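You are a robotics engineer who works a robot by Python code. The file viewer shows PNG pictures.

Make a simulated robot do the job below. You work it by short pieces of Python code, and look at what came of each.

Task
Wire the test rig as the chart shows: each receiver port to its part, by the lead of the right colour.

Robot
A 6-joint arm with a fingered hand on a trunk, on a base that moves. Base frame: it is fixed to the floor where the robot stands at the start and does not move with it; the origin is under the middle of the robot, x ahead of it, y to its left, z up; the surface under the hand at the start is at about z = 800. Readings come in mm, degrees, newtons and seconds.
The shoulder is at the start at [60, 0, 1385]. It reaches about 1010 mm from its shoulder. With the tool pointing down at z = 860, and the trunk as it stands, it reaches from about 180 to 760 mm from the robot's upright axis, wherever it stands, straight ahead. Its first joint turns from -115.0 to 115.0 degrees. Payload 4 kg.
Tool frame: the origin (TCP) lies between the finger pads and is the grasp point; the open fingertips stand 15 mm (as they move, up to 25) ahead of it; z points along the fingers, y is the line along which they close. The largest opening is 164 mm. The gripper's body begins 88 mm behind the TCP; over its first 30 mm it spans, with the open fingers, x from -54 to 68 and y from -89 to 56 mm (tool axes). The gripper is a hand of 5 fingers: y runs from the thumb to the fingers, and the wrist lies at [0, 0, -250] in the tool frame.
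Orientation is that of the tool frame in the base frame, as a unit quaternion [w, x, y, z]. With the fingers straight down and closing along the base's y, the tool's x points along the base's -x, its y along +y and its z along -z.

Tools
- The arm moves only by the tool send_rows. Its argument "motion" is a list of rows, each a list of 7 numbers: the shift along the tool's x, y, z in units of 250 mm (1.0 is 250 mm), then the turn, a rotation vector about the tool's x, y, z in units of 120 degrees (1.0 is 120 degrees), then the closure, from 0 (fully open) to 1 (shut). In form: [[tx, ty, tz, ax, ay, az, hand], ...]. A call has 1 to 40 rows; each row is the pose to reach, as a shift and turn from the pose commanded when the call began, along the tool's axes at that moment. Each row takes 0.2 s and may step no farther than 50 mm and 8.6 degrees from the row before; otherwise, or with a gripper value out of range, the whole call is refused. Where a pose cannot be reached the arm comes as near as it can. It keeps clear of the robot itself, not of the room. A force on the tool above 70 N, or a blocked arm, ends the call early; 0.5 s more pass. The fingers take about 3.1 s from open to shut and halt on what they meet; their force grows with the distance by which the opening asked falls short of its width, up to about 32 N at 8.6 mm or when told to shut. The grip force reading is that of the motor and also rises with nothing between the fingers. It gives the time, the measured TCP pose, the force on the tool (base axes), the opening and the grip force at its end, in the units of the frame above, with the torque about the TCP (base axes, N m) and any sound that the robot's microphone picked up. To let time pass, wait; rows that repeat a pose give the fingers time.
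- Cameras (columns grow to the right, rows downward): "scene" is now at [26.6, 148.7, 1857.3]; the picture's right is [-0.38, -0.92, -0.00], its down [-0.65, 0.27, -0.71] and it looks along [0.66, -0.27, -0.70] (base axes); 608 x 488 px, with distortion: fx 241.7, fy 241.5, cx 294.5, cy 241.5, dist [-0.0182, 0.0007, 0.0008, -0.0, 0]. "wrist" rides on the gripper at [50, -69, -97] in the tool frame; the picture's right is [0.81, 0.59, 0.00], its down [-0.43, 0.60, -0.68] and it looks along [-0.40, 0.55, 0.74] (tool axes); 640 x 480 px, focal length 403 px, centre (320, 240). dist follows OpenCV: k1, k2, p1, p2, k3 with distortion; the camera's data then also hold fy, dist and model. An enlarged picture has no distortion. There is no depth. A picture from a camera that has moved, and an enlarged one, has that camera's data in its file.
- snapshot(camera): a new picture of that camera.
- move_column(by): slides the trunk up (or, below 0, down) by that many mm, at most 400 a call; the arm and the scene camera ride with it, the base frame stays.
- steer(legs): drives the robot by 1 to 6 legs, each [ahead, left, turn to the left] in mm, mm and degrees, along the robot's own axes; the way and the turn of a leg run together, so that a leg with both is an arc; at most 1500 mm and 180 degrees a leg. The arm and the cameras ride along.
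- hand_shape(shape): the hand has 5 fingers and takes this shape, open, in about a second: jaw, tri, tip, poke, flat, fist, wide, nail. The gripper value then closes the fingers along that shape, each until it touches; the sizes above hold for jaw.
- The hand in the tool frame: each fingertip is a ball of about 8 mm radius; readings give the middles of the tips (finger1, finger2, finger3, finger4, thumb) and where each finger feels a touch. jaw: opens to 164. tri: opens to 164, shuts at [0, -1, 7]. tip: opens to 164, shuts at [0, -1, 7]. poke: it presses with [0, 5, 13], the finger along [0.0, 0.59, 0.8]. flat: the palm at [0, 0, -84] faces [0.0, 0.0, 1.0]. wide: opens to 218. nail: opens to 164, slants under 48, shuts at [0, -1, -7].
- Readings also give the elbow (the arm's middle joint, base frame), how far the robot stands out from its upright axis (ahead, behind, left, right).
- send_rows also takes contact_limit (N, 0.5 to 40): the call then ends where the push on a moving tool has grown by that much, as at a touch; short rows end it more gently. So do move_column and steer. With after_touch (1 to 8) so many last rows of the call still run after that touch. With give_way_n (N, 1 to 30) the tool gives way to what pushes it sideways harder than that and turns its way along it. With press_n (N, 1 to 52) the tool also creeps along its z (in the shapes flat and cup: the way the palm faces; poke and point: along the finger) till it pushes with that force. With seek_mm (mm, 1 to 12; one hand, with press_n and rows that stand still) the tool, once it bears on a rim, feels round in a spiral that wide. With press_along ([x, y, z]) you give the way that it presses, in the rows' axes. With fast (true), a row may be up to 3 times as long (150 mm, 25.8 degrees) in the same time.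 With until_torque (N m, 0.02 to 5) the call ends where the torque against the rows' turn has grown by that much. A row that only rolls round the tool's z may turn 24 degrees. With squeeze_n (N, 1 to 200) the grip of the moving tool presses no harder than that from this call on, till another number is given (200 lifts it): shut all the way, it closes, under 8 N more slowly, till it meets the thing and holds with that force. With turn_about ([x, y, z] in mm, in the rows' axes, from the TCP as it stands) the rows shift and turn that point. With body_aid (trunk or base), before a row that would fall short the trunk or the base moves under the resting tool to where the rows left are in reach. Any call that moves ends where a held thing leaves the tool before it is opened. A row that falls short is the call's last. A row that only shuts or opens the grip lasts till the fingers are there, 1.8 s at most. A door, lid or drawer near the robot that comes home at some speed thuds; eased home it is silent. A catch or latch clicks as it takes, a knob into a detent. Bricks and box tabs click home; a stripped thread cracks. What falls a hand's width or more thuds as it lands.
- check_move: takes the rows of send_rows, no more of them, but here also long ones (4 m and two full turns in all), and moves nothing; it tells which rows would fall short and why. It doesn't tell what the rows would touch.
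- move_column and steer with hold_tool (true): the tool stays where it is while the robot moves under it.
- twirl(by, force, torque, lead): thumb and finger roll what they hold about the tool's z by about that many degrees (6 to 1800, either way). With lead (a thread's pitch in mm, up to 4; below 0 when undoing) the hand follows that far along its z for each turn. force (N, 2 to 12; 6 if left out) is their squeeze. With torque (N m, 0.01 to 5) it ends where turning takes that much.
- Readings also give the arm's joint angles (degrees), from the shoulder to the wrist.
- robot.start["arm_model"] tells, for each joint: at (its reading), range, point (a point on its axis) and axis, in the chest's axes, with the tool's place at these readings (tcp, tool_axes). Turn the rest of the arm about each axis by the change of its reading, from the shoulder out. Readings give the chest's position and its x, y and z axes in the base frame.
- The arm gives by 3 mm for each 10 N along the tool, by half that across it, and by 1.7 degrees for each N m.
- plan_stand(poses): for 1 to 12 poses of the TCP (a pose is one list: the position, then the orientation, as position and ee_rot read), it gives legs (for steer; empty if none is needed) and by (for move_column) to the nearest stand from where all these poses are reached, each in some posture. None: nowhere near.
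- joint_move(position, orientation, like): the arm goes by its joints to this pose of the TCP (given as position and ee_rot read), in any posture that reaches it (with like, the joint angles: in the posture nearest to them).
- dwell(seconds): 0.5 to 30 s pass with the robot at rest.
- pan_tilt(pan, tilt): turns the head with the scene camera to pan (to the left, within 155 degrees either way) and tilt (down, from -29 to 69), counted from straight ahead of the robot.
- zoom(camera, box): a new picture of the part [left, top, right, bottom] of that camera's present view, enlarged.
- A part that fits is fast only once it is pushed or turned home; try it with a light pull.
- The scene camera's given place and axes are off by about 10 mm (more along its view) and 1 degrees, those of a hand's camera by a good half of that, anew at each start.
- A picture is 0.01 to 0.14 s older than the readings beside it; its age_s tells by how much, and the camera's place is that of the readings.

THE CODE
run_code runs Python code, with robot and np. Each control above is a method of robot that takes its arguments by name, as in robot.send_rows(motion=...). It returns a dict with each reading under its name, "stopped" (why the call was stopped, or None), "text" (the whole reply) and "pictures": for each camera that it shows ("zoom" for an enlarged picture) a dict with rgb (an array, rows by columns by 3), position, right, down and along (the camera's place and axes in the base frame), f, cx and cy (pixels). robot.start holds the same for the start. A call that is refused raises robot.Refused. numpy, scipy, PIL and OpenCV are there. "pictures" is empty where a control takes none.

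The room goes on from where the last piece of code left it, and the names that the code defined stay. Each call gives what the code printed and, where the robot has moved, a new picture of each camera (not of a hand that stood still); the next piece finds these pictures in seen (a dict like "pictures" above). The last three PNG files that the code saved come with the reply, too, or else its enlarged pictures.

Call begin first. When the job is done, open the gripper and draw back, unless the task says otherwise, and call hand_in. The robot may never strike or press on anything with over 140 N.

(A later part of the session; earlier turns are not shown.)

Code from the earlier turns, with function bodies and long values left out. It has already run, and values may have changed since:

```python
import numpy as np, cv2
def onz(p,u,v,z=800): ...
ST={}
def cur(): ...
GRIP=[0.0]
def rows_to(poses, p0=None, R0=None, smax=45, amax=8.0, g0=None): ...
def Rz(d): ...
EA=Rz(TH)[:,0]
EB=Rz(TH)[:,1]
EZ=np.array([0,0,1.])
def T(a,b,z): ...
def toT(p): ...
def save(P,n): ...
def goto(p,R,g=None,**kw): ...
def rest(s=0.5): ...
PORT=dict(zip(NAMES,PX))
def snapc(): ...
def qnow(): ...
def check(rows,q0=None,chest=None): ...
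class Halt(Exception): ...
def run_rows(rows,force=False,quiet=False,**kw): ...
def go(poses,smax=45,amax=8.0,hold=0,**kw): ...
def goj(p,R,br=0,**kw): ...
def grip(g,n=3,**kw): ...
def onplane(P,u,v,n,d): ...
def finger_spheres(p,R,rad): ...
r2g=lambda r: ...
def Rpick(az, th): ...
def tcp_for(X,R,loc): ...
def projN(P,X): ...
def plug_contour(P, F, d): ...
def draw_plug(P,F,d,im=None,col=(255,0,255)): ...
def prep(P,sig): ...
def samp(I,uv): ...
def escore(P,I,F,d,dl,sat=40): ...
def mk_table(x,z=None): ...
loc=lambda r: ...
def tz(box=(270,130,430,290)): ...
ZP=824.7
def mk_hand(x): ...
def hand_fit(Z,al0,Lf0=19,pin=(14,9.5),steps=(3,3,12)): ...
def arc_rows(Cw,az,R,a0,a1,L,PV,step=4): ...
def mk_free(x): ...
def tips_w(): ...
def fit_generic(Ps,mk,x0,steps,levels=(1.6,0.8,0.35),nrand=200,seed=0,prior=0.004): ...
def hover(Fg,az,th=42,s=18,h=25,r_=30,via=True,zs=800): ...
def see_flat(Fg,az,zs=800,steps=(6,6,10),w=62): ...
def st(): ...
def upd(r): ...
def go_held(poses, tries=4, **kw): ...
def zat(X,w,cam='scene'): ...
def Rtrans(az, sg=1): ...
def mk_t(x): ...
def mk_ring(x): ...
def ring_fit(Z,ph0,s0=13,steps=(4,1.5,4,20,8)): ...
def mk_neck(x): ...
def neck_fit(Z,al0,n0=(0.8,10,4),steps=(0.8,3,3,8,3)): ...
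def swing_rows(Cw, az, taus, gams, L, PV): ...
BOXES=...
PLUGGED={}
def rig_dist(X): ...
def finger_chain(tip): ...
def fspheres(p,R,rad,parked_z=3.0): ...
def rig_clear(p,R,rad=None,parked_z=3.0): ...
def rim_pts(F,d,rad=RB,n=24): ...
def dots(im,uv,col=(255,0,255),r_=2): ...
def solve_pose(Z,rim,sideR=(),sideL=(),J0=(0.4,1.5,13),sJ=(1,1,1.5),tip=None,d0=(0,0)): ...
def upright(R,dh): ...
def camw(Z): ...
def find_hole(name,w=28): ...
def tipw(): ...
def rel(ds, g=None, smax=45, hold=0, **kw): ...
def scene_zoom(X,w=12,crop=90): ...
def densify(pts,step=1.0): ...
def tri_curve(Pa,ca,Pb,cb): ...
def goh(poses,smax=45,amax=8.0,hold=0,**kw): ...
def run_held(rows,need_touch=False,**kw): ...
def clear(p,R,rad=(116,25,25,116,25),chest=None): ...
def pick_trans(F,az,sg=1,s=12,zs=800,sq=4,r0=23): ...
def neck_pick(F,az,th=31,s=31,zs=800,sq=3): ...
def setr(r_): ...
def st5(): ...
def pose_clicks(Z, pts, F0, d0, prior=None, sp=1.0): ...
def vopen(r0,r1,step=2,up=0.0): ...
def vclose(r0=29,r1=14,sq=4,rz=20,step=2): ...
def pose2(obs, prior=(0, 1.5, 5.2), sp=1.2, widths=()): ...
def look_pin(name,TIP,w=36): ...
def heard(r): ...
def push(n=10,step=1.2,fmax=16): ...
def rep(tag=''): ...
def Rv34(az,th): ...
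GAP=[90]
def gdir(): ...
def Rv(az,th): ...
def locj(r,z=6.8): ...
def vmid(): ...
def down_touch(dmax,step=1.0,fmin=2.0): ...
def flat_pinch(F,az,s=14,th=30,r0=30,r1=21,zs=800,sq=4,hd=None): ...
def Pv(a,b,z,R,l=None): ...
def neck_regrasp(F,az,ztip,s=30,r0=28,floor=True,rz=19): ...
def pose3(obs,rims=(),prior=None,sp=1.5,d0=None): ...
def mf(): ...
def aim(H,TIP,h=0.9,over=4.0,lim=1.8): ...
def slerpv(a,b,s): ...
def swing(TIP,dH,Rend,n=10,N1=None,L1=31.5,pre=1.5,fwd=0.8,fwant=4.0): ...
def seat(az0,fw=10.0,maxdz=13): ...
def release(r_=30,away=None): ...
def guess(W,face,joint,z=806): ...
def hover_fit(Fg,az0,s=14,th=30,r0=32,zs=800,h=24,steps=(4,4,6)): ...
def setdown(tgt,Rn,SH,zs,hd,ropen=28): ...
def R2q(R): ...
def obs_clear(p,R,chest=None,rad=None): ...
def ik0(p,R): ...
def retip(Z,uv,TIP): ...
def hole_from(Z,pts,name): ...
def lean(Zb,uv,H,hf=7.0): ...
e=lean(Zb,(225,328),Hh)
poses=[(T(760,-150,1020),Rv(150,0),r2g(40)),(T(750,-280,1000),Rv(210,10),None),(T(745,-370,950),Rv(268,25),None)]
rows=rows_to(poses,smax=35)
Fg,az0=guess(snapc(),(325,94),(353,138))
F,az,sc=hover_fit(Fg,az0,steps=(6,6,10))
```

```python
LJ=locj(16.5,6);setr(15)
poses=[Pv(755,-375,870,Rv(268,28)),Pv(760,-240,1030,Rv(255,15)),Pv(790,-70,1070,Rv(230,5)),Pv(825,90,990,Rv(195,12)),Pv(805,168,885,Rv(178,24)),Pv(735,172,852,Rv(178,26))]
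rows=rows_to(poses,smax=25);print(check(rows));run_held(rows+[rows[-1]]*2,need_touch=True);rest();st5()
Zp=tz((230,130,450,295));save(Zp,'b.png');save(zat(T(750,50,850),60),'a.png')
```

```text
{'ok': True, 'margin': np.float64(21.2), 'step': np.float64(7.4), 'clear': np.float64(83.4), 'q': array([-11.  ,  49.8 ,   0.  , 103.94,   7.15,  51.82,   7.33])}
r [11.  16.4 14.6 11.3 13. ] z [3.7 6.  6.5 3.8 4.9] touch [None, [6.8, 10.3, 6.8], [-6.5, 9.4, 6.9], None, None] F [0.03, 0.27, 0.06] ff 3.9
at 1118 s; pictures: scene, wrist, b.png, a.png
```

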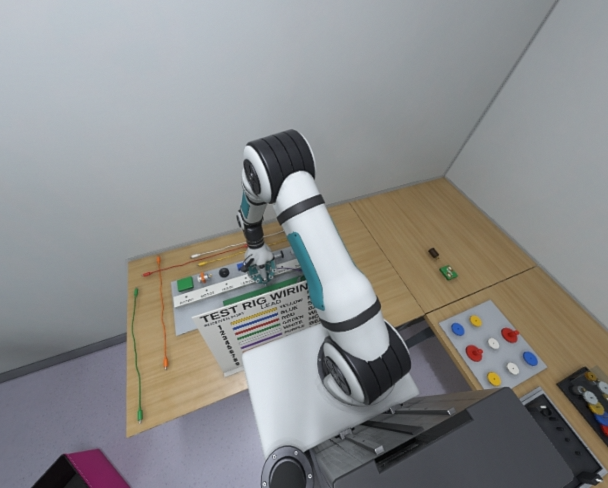

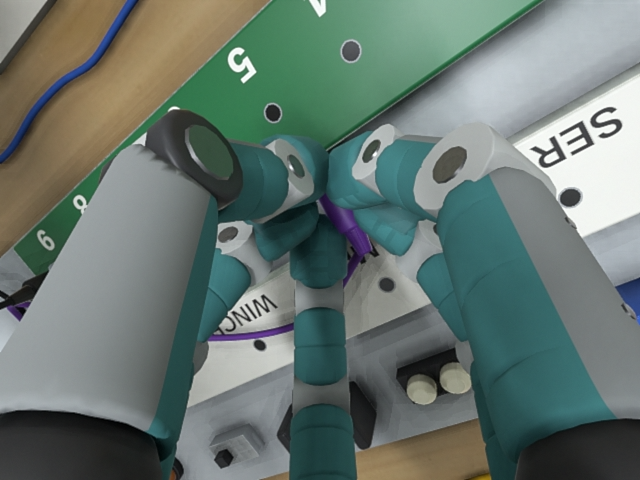

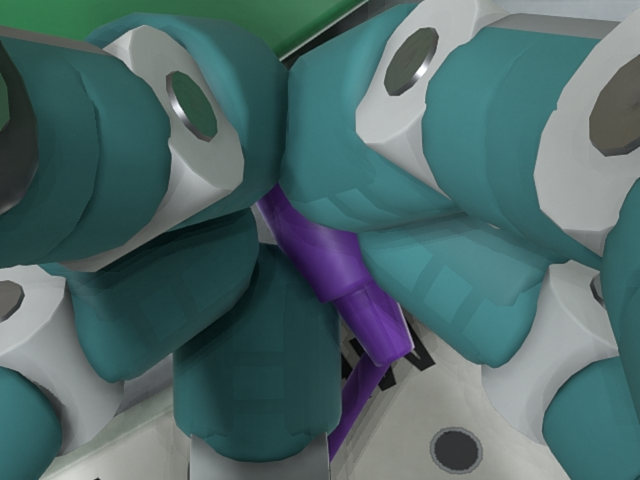

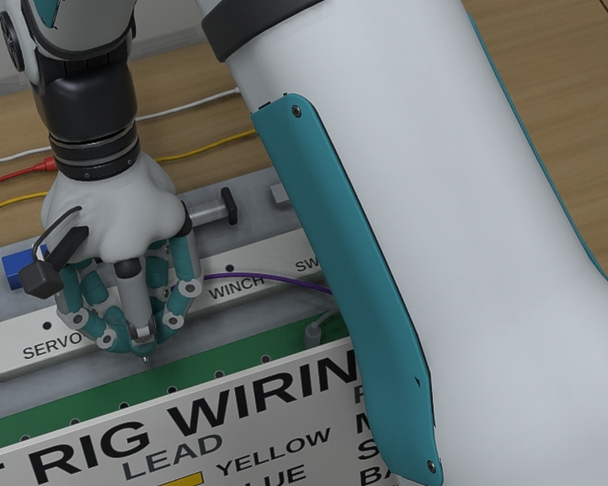

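```python
Fh,dh,e=pose_clicks(Zp,[(-24,(350,285)),(-34,(395,360))],[0,0,12],-gdir()*0.87+[0,0,.5],prior=locj(15,6.8),sp=0.7);print(Fh,dh,e);SH=Fh-24*dh
W=snapc();print([toT(onz(W,u,v,ZP-0.5)).round(1) for u,v in ((535,7),(440,72),(345,140))]);print([toT(onz(W,u,v,ZP-0.5)).round(1) for u,v in ((635,90),(520,138))])
for n in '45': c,im=find_hole(n);print(toT(c))
Ze=camw(tz((380,20,500,110)));save(dots(Ze['rgb'].copy(),projN(Ze,np.array([T(712,b,ZP) for b in range(180,260,3)]))),'a.png')
```

```text
[-1.69 -3.91 20.77] [-0.09 -0.75  0.65] 0.34405165391643755
[array([708.9, 253.4, 824.2]), array([708.9, 220.4, 824.2]), array([709.9, 178.9, 824.2])]
[array([748.1, 266.8, 824.2]), array([743.5, 232.2, 824.2])]
hole 4 [0.55 0.61 3.25] 0.65
[685.08 200.43 824.69]
hole 5 [0.52 0.86 3.23] 0.71
[685.28 162.68 824.69]
at 1121 s; pictures: a.png
```

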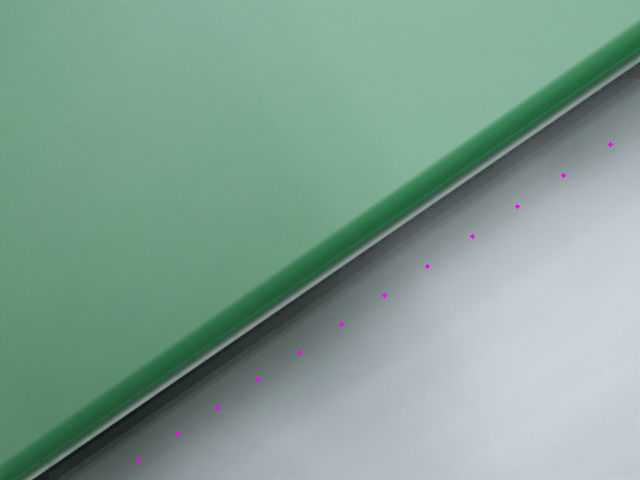

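```python
BOXES[1]=(652.5,709.2,-19,341,790,824.7);BOXES[2]=(743,790,-187,511,790,824.7)
F,az,sc=setdown(T(709.5,178,ZP+6),Rv(178,30),SH,ZP,178,ropen=26)
```

```text
down 5.0 [705.18 178.59 833.16]
r [10.7 16.1 13.6 11.3 13. ] z [3.9 5.  5.9 3.8 4.9] touch [None, [7.3, 9.2, 6.6], [-6.8, 8.9, 7.6], None, None] F [-0.1, -0.1, 3.7] ff 3.3
None
r [25.9 27.6 27.4 26.7 25.8] z [5.2 6.1 7.2 5.8 7.1] touch [None, [10.4, 24.1, 15.8], [-10.8, 24.9, 16.4], None, None] F [-0.04, -0.41, 2.0] ff 0.0
fit [684.65 182.2  830.7 ] 177.1 0.64 [707.62 178.8  832.85]
at 1131 s; pictures: scene, wrist, a.png
```

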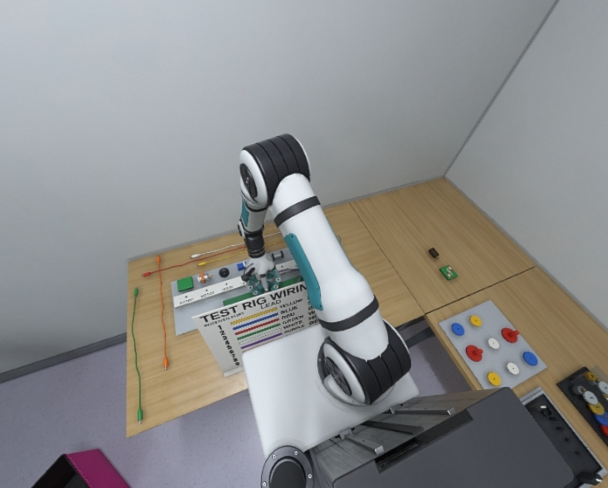

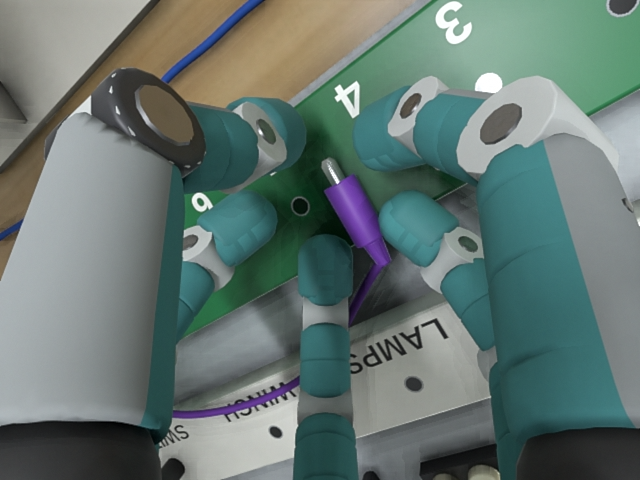

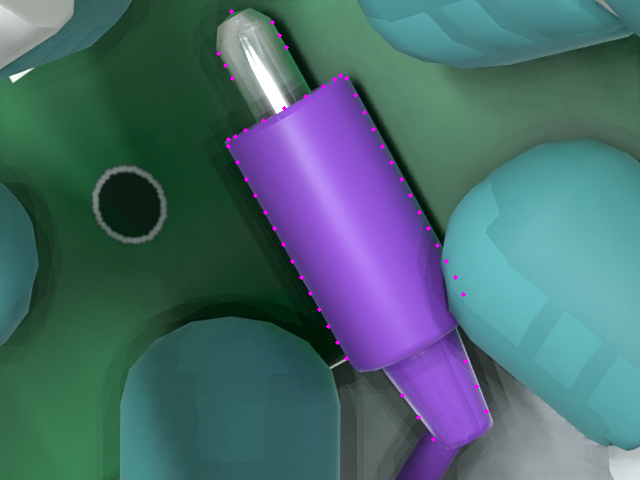

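```python
def vmove(r0,r1):
    p,R=cur();n=max(1,int(abs(r0-r1)/2))
    rows=[[*map(float,(locj(r0)-locj(r_))/250),0,0,0,r2g(r_)] for r_ in np.linspace(r0,r1,n+1)[1:]]
    r=upd(robot.send_rows(motion=rows+[rows[-1]]));GRIP[0]=r2g(r1);setr(r1)
    if r['stopped']: print(r['stopped'][:60])
def neck_regrasp2(F,az,ztop,r0=26,s=32,h=2.0,rz=20):
    X=toT(F-Rz(az)@EA*s);m=vmid();dd=X-m;up=max(0,ztop+9-m[2])
    rel([EZ*up+(EA*dd[0]+EB*dd[1])*0.2,EZ*up+EA*dd[0]+EB*dd[1]],smax=3,hold=1)
    vmove(r0,22);im0=tz((220,110,440,290));z0=m[2]+up
    rel([EZ*(ztop+h-z0)],smax=1.3,hold=2);st5()
    print('at',vmid(),'want',X);im=tz((220,110,440,290))
    vclose(22,14,4,rz,1.5);return im0,im
i0,i1=neck_regrasp2(F,az,ZP,s=32.5);save(i0,'a.png');save(i1,'b.png');save(tz((230,90,430,290)),'c.png')
```

```text
r [22.  23.4 19.9 21.9 22.6] z [6.  6.7 6.7 6.2 7. ] touch [None, None, [-12.3, 13.3, 14.1], None, None] F [3.41, -2.3, 5.07] ff 0.1
at [716.44 180.14 829.17] want [717.11 180.54 830.7 ]
None
r [14.8 17.8 16.9 15.8 19.5] z [4.3 5.6 4.3 3.5 6.4] touch [None, [5.4, 12.9, 5.0], [-5.0, 10.7, 5.9], None, [-0.7, -13.9, 9.6]] F [0.4, 0.4, 2.2] ff 4.1
at 1137 s; pictures: scene, wrist, a.png, b.png, c.png
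```

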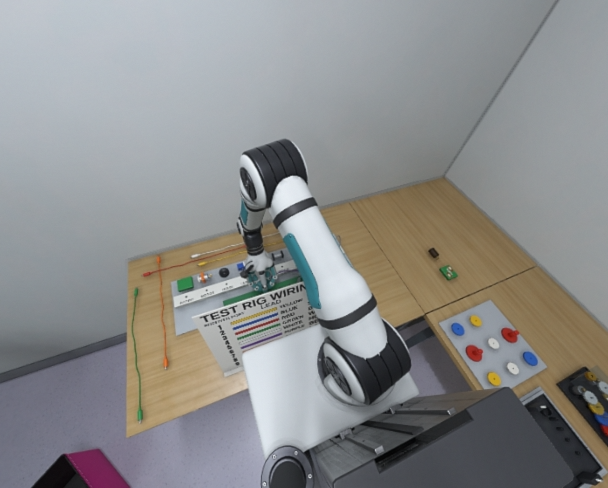

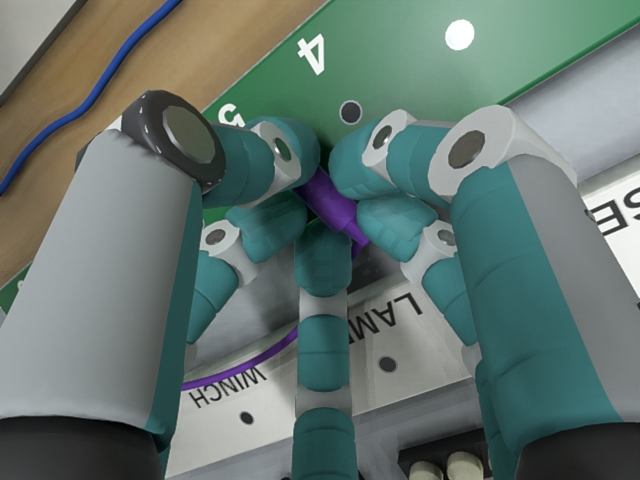

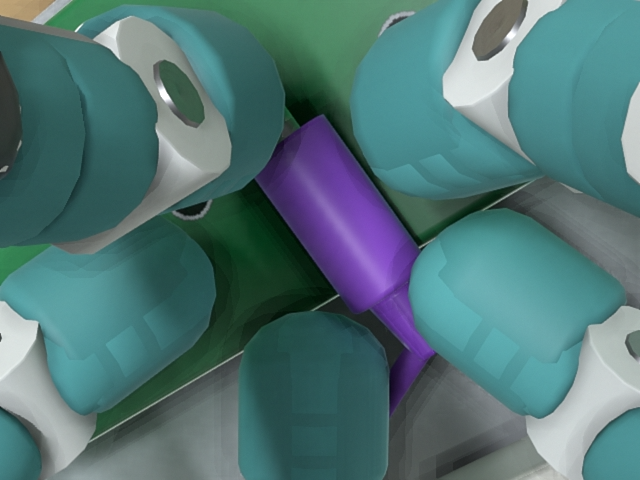

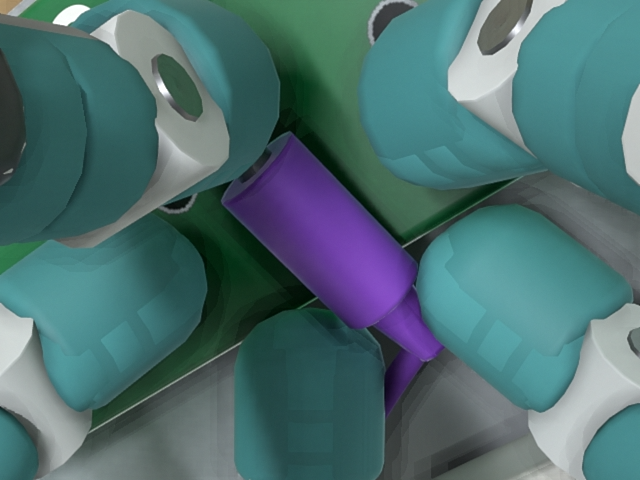

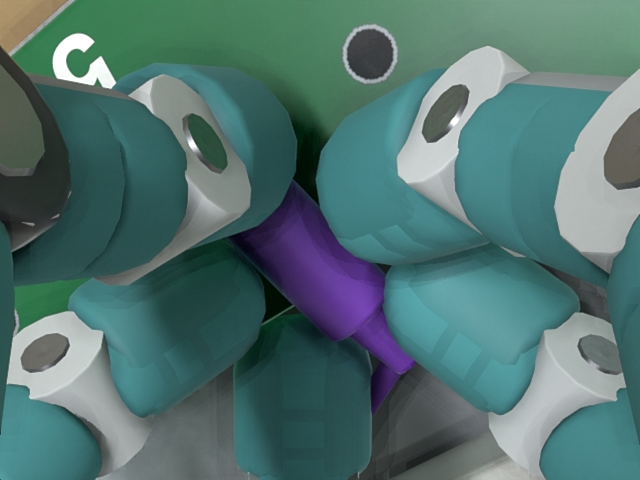

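```python
LJ=locj(17,5.5);p,R=cur()
goh([(p+[0,0,25],R,None)],smax=8,hold=1);st5()
poses=[Pv(800,200,930,Rv(178,15)),Pv(925,190,920,Rv(175,3)),Pv(925,185,868,Rv(175,3)),Pv(830,185,868,Rv(178,20)),Pv(735,190,850,Rv(178,28))]
rows=rows_to(poses,smax=25);print(check(rows));run_held(rows+[rows[-1]]*2,need_touch=True);rest();st5()
Zp=tz((230,130,450,295));save(Zp,'b.png');save(zat(T(780,80,850),60),'a.png')
```

```text
(resumed) True
r [13.3 13.  13.9 12.5 13.3] z [4.3 5.  4.6 4.3 5.4] touch [None, [5.5, 8.2, 6.5], [-5.2, 8.7, 6.9], None, None] F [-0.1, -0.7, -0.6] ff 3.9
{'ok': True, 'margin': np.float64(24.9), 'step': np.float64(3.5), 'clear': np.float64(55.6), 'q': array([-12.59,  51.54,   0.  , 101.4 ,   8.42,  54.46,   8.02])}
r [13.3 12.7 13.9 12.5 13.3] z [4.3 4.7 4.6 4.3 5.4] touch [None, [5.0, 8.6, 6.1], [-4.9, 8.2, 7.1], None, None] F [0.05, -0.06, 0.09] ff 4.2
at 1146 s; pictures: scene, wrist, b.png, a.png
```

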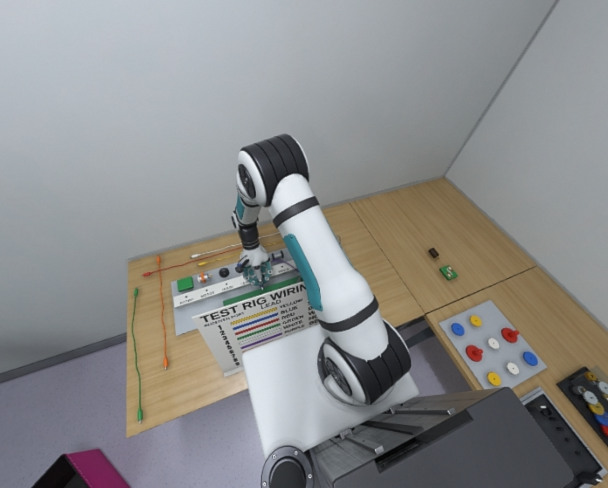

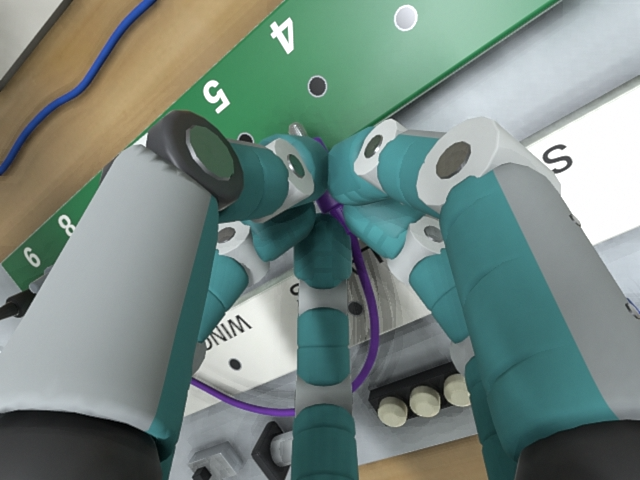

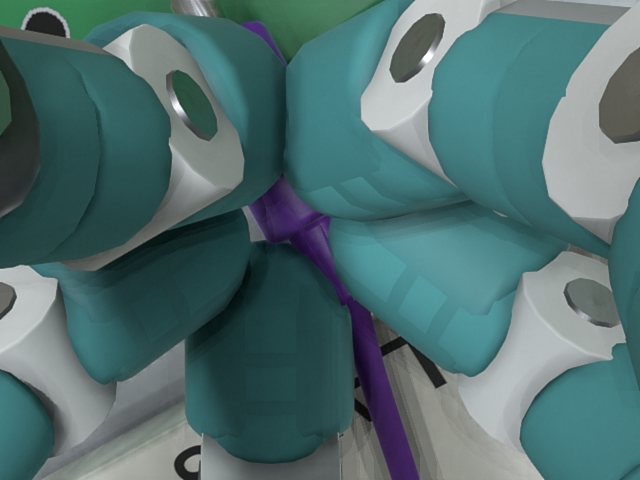

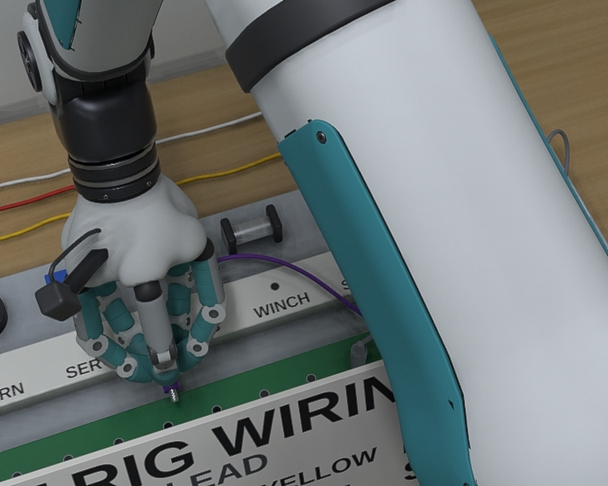

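```python
Za=tz((255,95,365,177));Zb=tz((280,175,380,250));p,R=cur();Zs=zat(p+R@np.array([0,-10,25]),9)
save(Za,'a.png');save(Zb,'b.png');save(Zs,'c.png')
```

```text
at 1148 s; pictures: a.png, b.png, c.png
```

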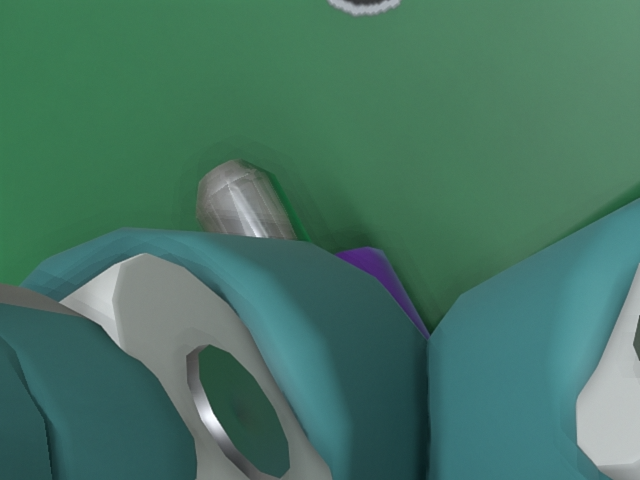

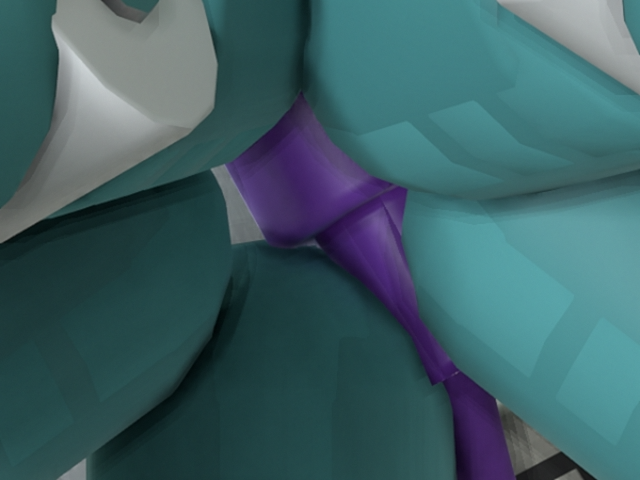

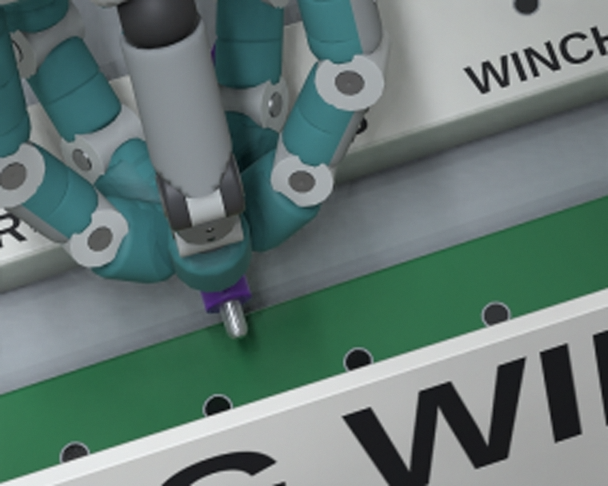

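```python
F,d=pose3([(Za,6.9,(240,203)),(Zb,-24,(345,212)),(Zb,-34,(440,380))],prior=gdir()*10.3+[0,0,5.2],sp=1.0)
TIP=F+6.9*d;dH=d.copy()
hdg=115;R2=Rv(hdg,-18)
H=PORT['6']+EA*0.5+EB*0.7
rows=rows_to([(tcp_for(T(715,160,875),Rv(150,10),TIP),Rv(150,10),None),(tcp_for(H+EZ*35,R2,TIP),R2,None),(tcp_for(H+EZ*11,R2,TIP),R2,None)],smax=15,amax=6);print(check(rows))
run_held(rows+[rows[-1]]*2,need_touch=True);rest();Z,W,H=look_pin('6',TIP);st5();print(ST['joint angles'])
```

```text
F [ -0.86 -11.36  25.25] d [-0.02 -0.73  0.69] tilt 46.7 tip [ -0.99 -16.38  29.97] J [-0.22 13.39  1.95] res 1.53
{'ok': True, 'margin': np.float64(10.5), 'step': np.float64(19.2), 'clear': np.float64(43.9), 'q': array([-19.94,  35.65,   0.  , 135.11, -68.02,  19.35, 151.54])}
hole [ 2.27 -1.97] 0.62 tip px [320.4  308.75]
r [12.1 11.8 13.  12.5 13.3] z [4.5 4.9 5.6 4.3 5.4] touch [None, [5.4, 7.5, 6.1], [-5.0, 9.6, 6.5], None, None] F [-0.2, -0.16, 0.51] ff 4.0
[-20.0, 35.5, 0.0, 135.3, -69.0, 19.5, 152.5]
at 1154 s; pictures: scene, wrist, a.png
```

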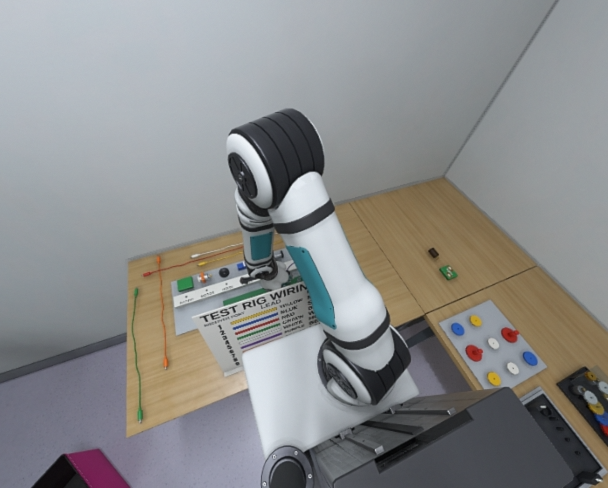

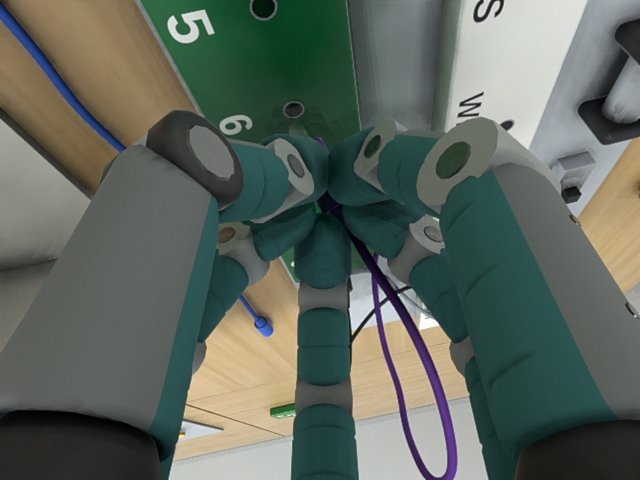

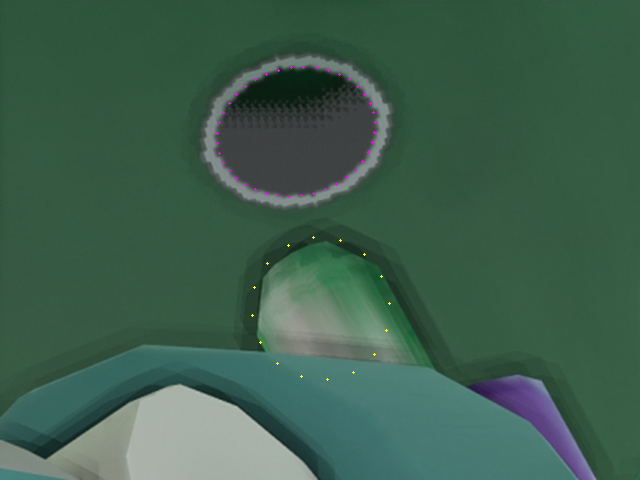

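```python
TIP=retip(Z,(323,309),TIP)
aim(H,TIP);Z,W,H2=look_pin('6',TIP)
swing(TIP,dH,Rv(hdg,-8),n=9,N1=gdir()*8.5+[0,0,5.5],L1=(TIP[2]-5.5)/dH[2]-0.5);st5()
Zh=tz((285,100,385,175));save(Zh,'b.png');Zb=tz((290,175,390,250));save(Zb,'c.png')
```

```text
t [  0.4   -0.74 -10.23] los 43.0
along 2.4 [ 0.69 -1.63  2.61]
hole [ 0.9  -0.18] 0.47 tip px [323. 309.]
L0 35.7 N0 [-0.24  9.69  5.5 ]
1 [-0.8 -0.9  2.1] 0.5 [] 
2 [ 1.7 -1.3  3.2] 0.8 [] 
3 [ 1.1 -3.8  6. ] 0.2 [] 
4 [ 1.  -2.8  5.3] -0.2 [] 
5 [ 0.7 -2.3  4.6] -0.3 [] 
6 [ 1.9 -2.6  5.8] -0.9 [] 
7 [ 1.7 -1.7  4.5] -1.0 [] 
8 [ 0.4 -0.7  3.2] -0.8 [] 
9 [ 0.9 -0.6  2.9] -0.5 [] 
r [12.1 14.5 15.  12.5 13.3] z [4.5 6.5 4.4 4.3 5.4] touch [None, [5.4, 8.6, 10.6], [-5.2, 10.2, 9.1], None, None] F [0.6, -0.9, 2.9] ff 3.9
at 1168 s; pictures: scene, wrist, a.png, b.png, c.png
```

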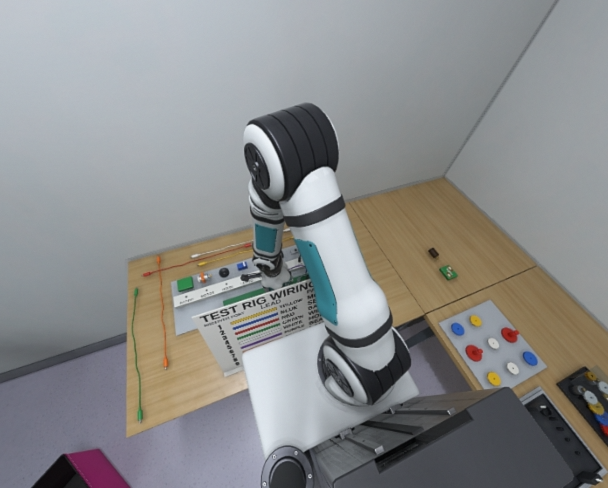

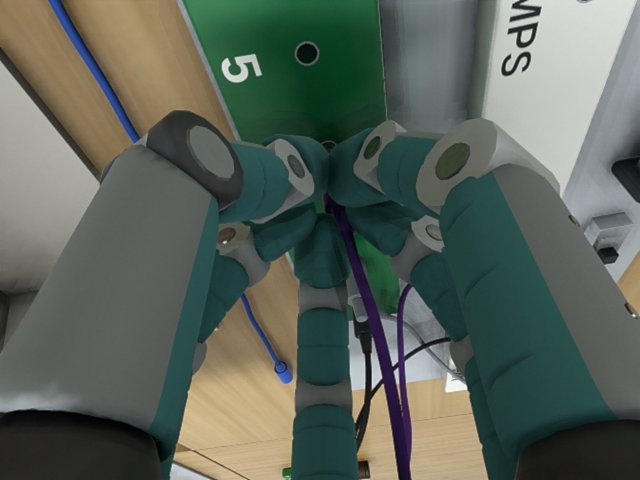

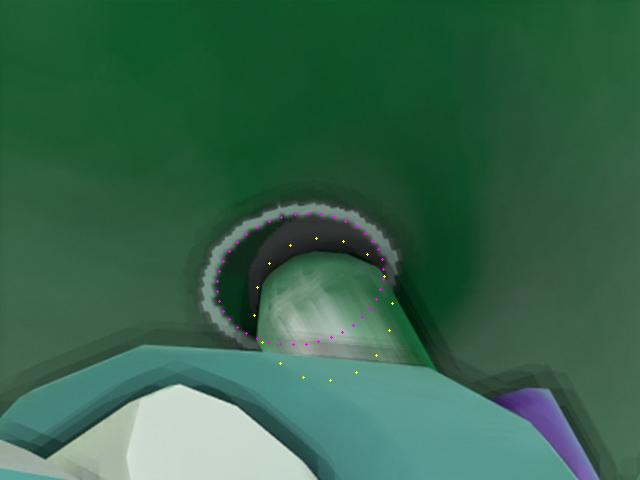

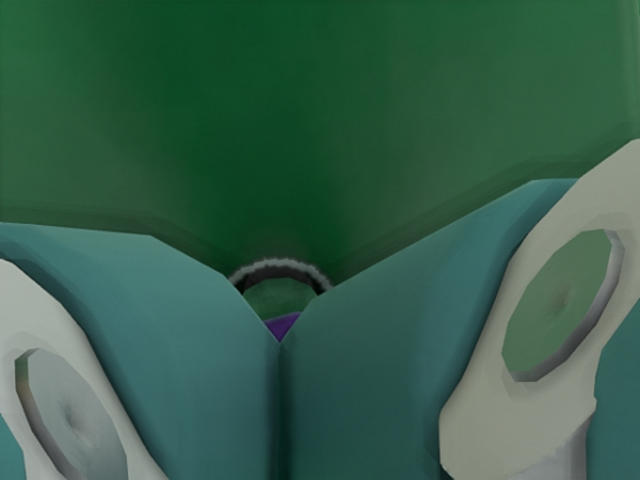

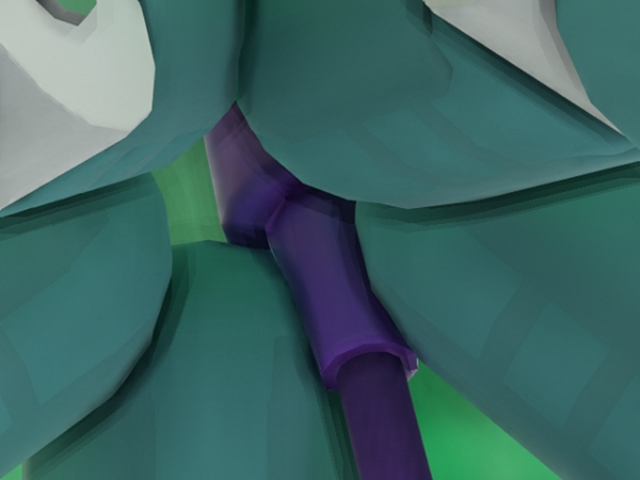

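```python
Hh=hole_from(Zh,[(240,283),(256,272),(278,267),(302,272),(320,285)],'6');print(toT(Hh))
e=lean(Zb,(369,368),Hh)
rel([-e*0.78-EZ*1.0],smax=1.5,hold=1);rep()
Zh=tz((285,100,385,175));save(Zh,'b.png');Zb=tz((290,175,390,250));save(Zb,'c.png')
ok=seat(hdg,fw=9,maxdz=16);st5();save(tz((270,110,390,260)),'a.png')
```

```text
[686.96 122.15 824.7 ]
joint off [ 2.23 -3.62  0.  ] deg 5.6
 [680.4 131.6 857.4] [ 0.5 -1.2  5.2] []
(0, 0) 4.2 [-0.1  0.3  8.9] False
(1.6, 115) 4.8 [ 1.2 -1.3  8.3] False
(1.6, 187) 7.2 [2.7 1.3 6.7] True
seated [ 3.3 -1.  11.6] [679.92 131.48 850.26]
r [12.1 14.1 13.8 12.5 13.3] z [4.5 4.3 5.9 4.3 5.4] touch [None, [5.6, 8.1, 11.0], [-4.6, 8.2, 10.3], None, None] F [2.7, -2.1, 11.6] ff 4.2
at 1178 s; pictures: scene, wrist, b.png, c.png, a.png
```

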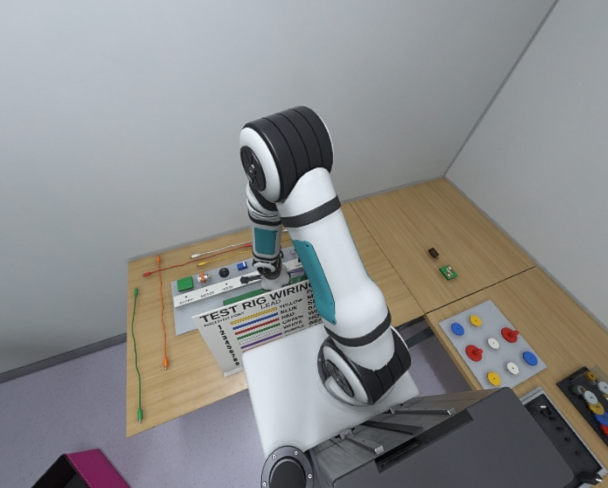

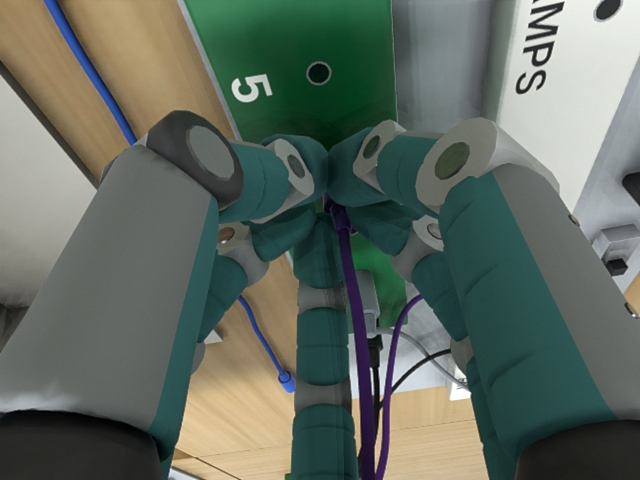

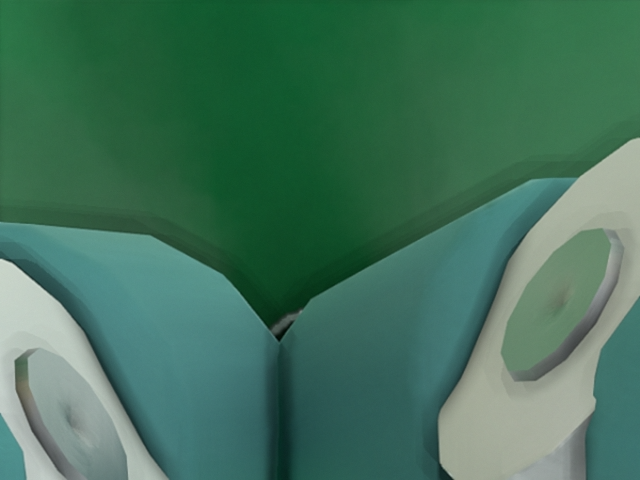

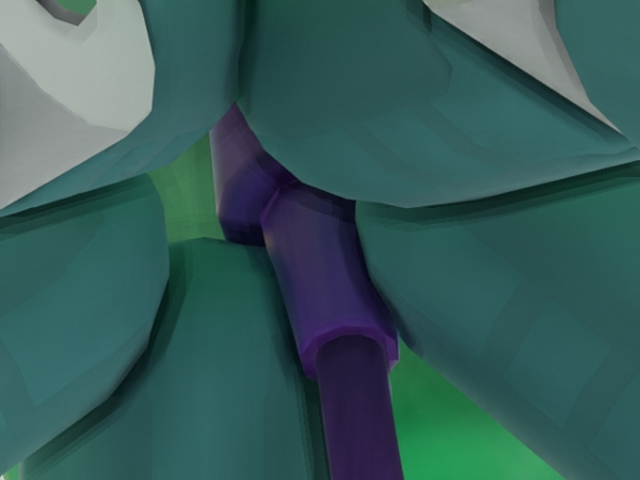

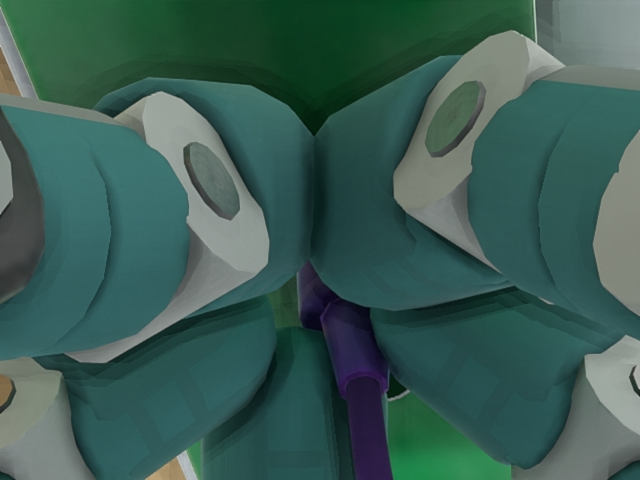

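```python
PLUGGED['6']='purple'
rel([EZ*3],hold=1);release(25)
setr(70);go([(T(760,130,1030),Rv(150,12),r2g(70))],hold=2);rest()
save(zat(T(760,330,820),120),'b.png')
```

```text
r [23.3 26.5 24.7 25.5 24.9] z [7.  5.7 7.  5.9 7.3] touch None F [0.42, -0.21, -0.23] ff 0.1
r [23.3 26.5 24.7 25.5 24.9] z [7.  5.7 7.  5.9 7.3] touch None F [-0.18, -0.41, -0.12] ff 0.0
at 1190 s; pictures: scene, wrist, b.png
```

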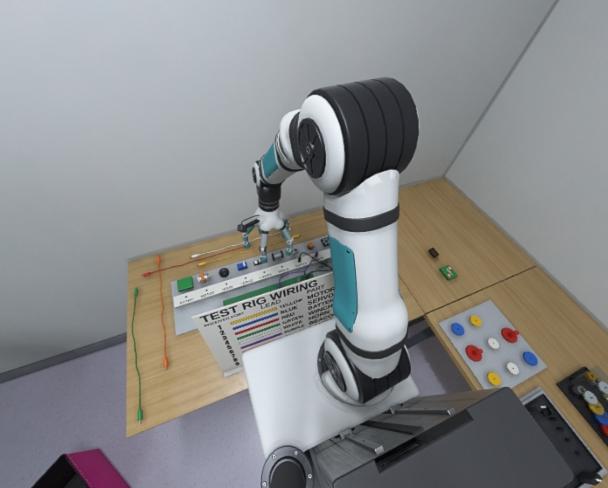

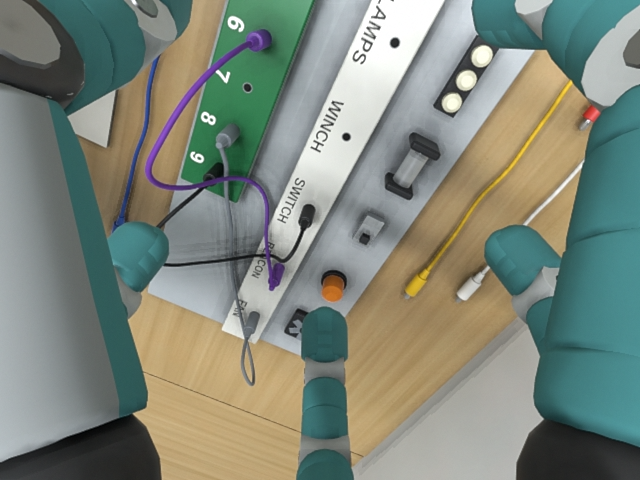

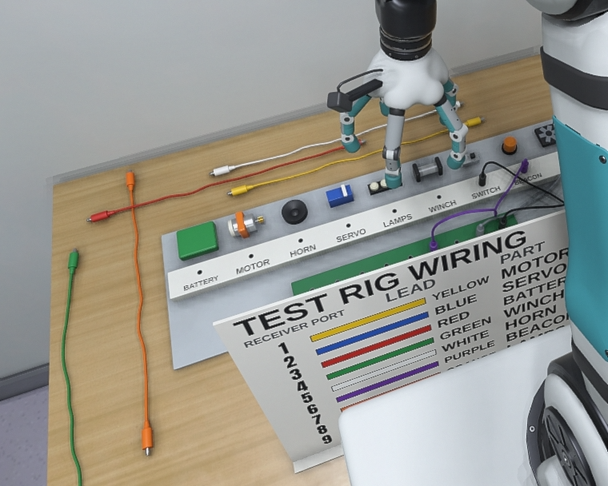

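```python
save(zat(T(925,585,803),14),'b.png')
setr(32);Rp=Rv(180,33)
rows=rows_to([(T(740,380,1060),Rv(180,15),r2g(32)),(T(640,560,960),Rv(180,28),None),(T(580,565,890),Rp,None)],smax=35);print(check(rows));run_rows(rows+[rows[-1]]*2);rest()
F,az,sc,im=see_flat(T(554,560,806),180,steps=(12,12,12),w=80);print(toT(F),az,sc);save(im,'c.png')
F,az,sc=hover_fit(F,az,s=22,th=35)
```

```text
{'ok': True, 'margin': np.float64(10.4), 'step': np.float64(4.4), 'clear': np.float64(107.0), 'q': array([-52.34,  60.3 ,   0.  ,  78.28,  28.2 ,  65.77,  35.  ])}
[552.83 560.02 806.  ] 179.1603463929668 0.6550179717801676
fit [554.17 559.28 806.  ] 179.0 0.61
at 1196 s; pictures: scene, wrist, b.png, c.png, a.png
```

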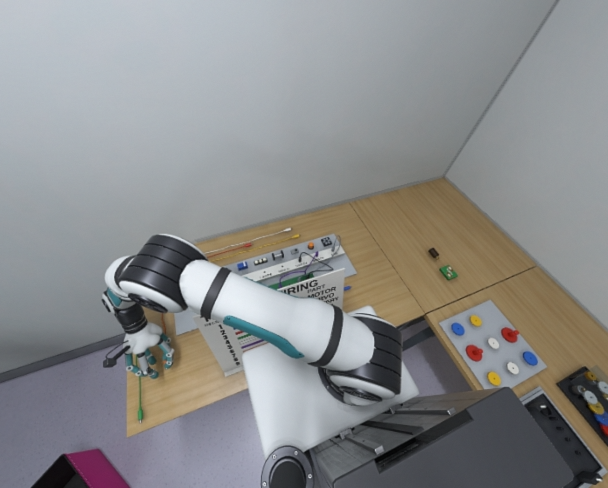

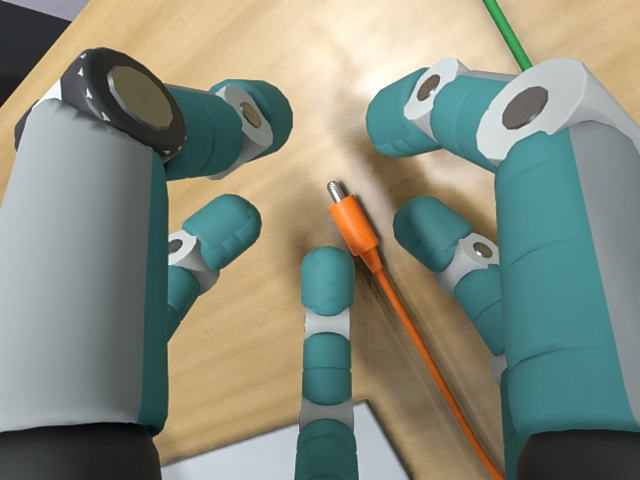

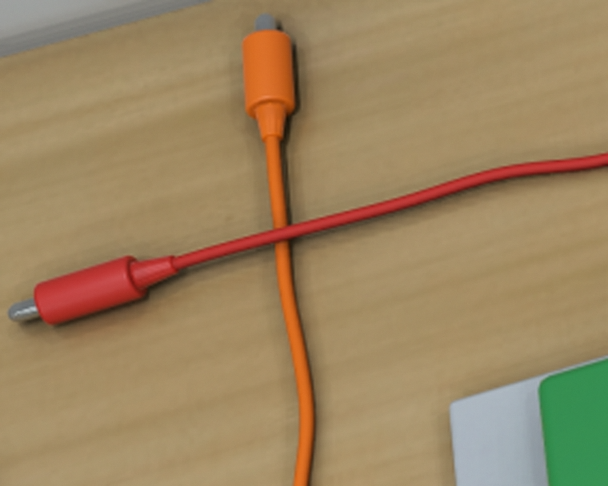

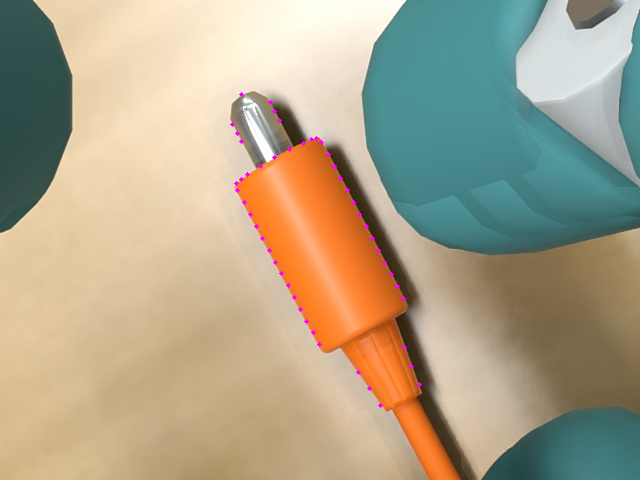

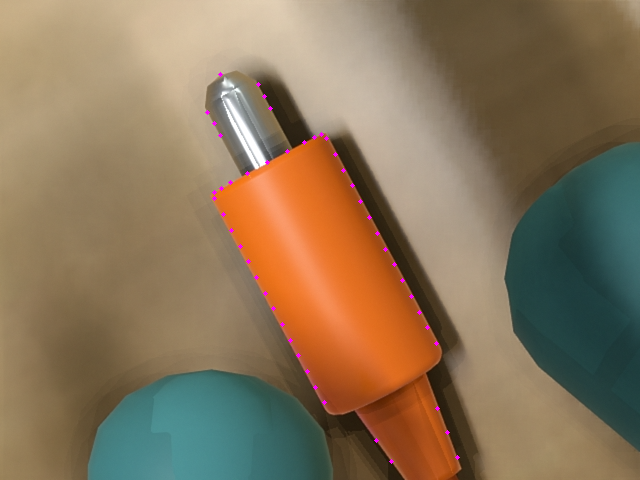

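```python
rel([EZ*40],smax=20)
F,az,sc=hover_fit(T(431,641.5,806),180,s=22,th=35,steps=(8,8,10));print(ST['joint angles'])
def flat_neck(F,az,s=30,th=35,r0=27,zs=800,sq=4,hd=None):
    Rp=Rv(az if hd is None else hd,th);X=F-Rz(az)@EA*s;X[2]=zs+8;setr(r0)
    pp=tcp_for(X,Rp,locj(r0));print('rig',rig_clear(pp+[0,0,1],Rp))
    go([(pp+[0,0,22],Rp,r2g(r0))],hold=2);goto(pp+[0,0,7],Rp);m=vmid();e=toT(X)-m;print('err',e[:2])
    rel([-EZ*3],hold=1);down_touch(9,1.0,1.2);im=tz((220,110,440,290))
    vclose(r0,16,sq,18,2.0)
    return im
if sc>0.4:
    im=flat_neck(F,az);save(im,'b.png');print(vmid())
    p,R=cur();goh([(p+[0,0,25],R,None)],smax=8,hold=2);st5();save(tz((230,90,430,290)),'c.png')
```

```text
fit [433.06 640.45 806.  ] 180.7 0.52
[-67.0, 66.2, 0.0, 74.1, 37.5, 60.9, 42.4]
rig [18.56  1.25  1.25 18.56 29.26]
err [-1.49 -1.28]
down 6.0 [463.22 641.34 808.16]
r [27.3 25.7 26.2 27.  27.5] z [5.6 6.3 6.  6.2 7.1] touch [None, [14.9, 28.6, 10.6], [-14.8, 29.1, 11.4], None, None] F [1.0, 0.4, 3.8] ff 0.1
None
r [11.1 12.7 13.9 13.4 12.9] z [4.3 5.1 4.6 3.  4.9] touch [None, [5.6, 6.7, 6.1], [-4.9, 8.9, 5.9], None, None] F [0.3, 0.0, -0.1] ff 4.2
[462.34 641.33 810.26]
r [11.1 12.7 13.9 13.4 12.9] z [4.3 5.1 4.6 3.  4.9] touch [None, [4.9, 6.5, 6.3], [-4.7, 8.5, 6.6], None, None] F [0.23, 0.48, -0.4] ff 4.3
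at 1214 s; pictures: scene, wrist, a.png, b.png, c.png
```

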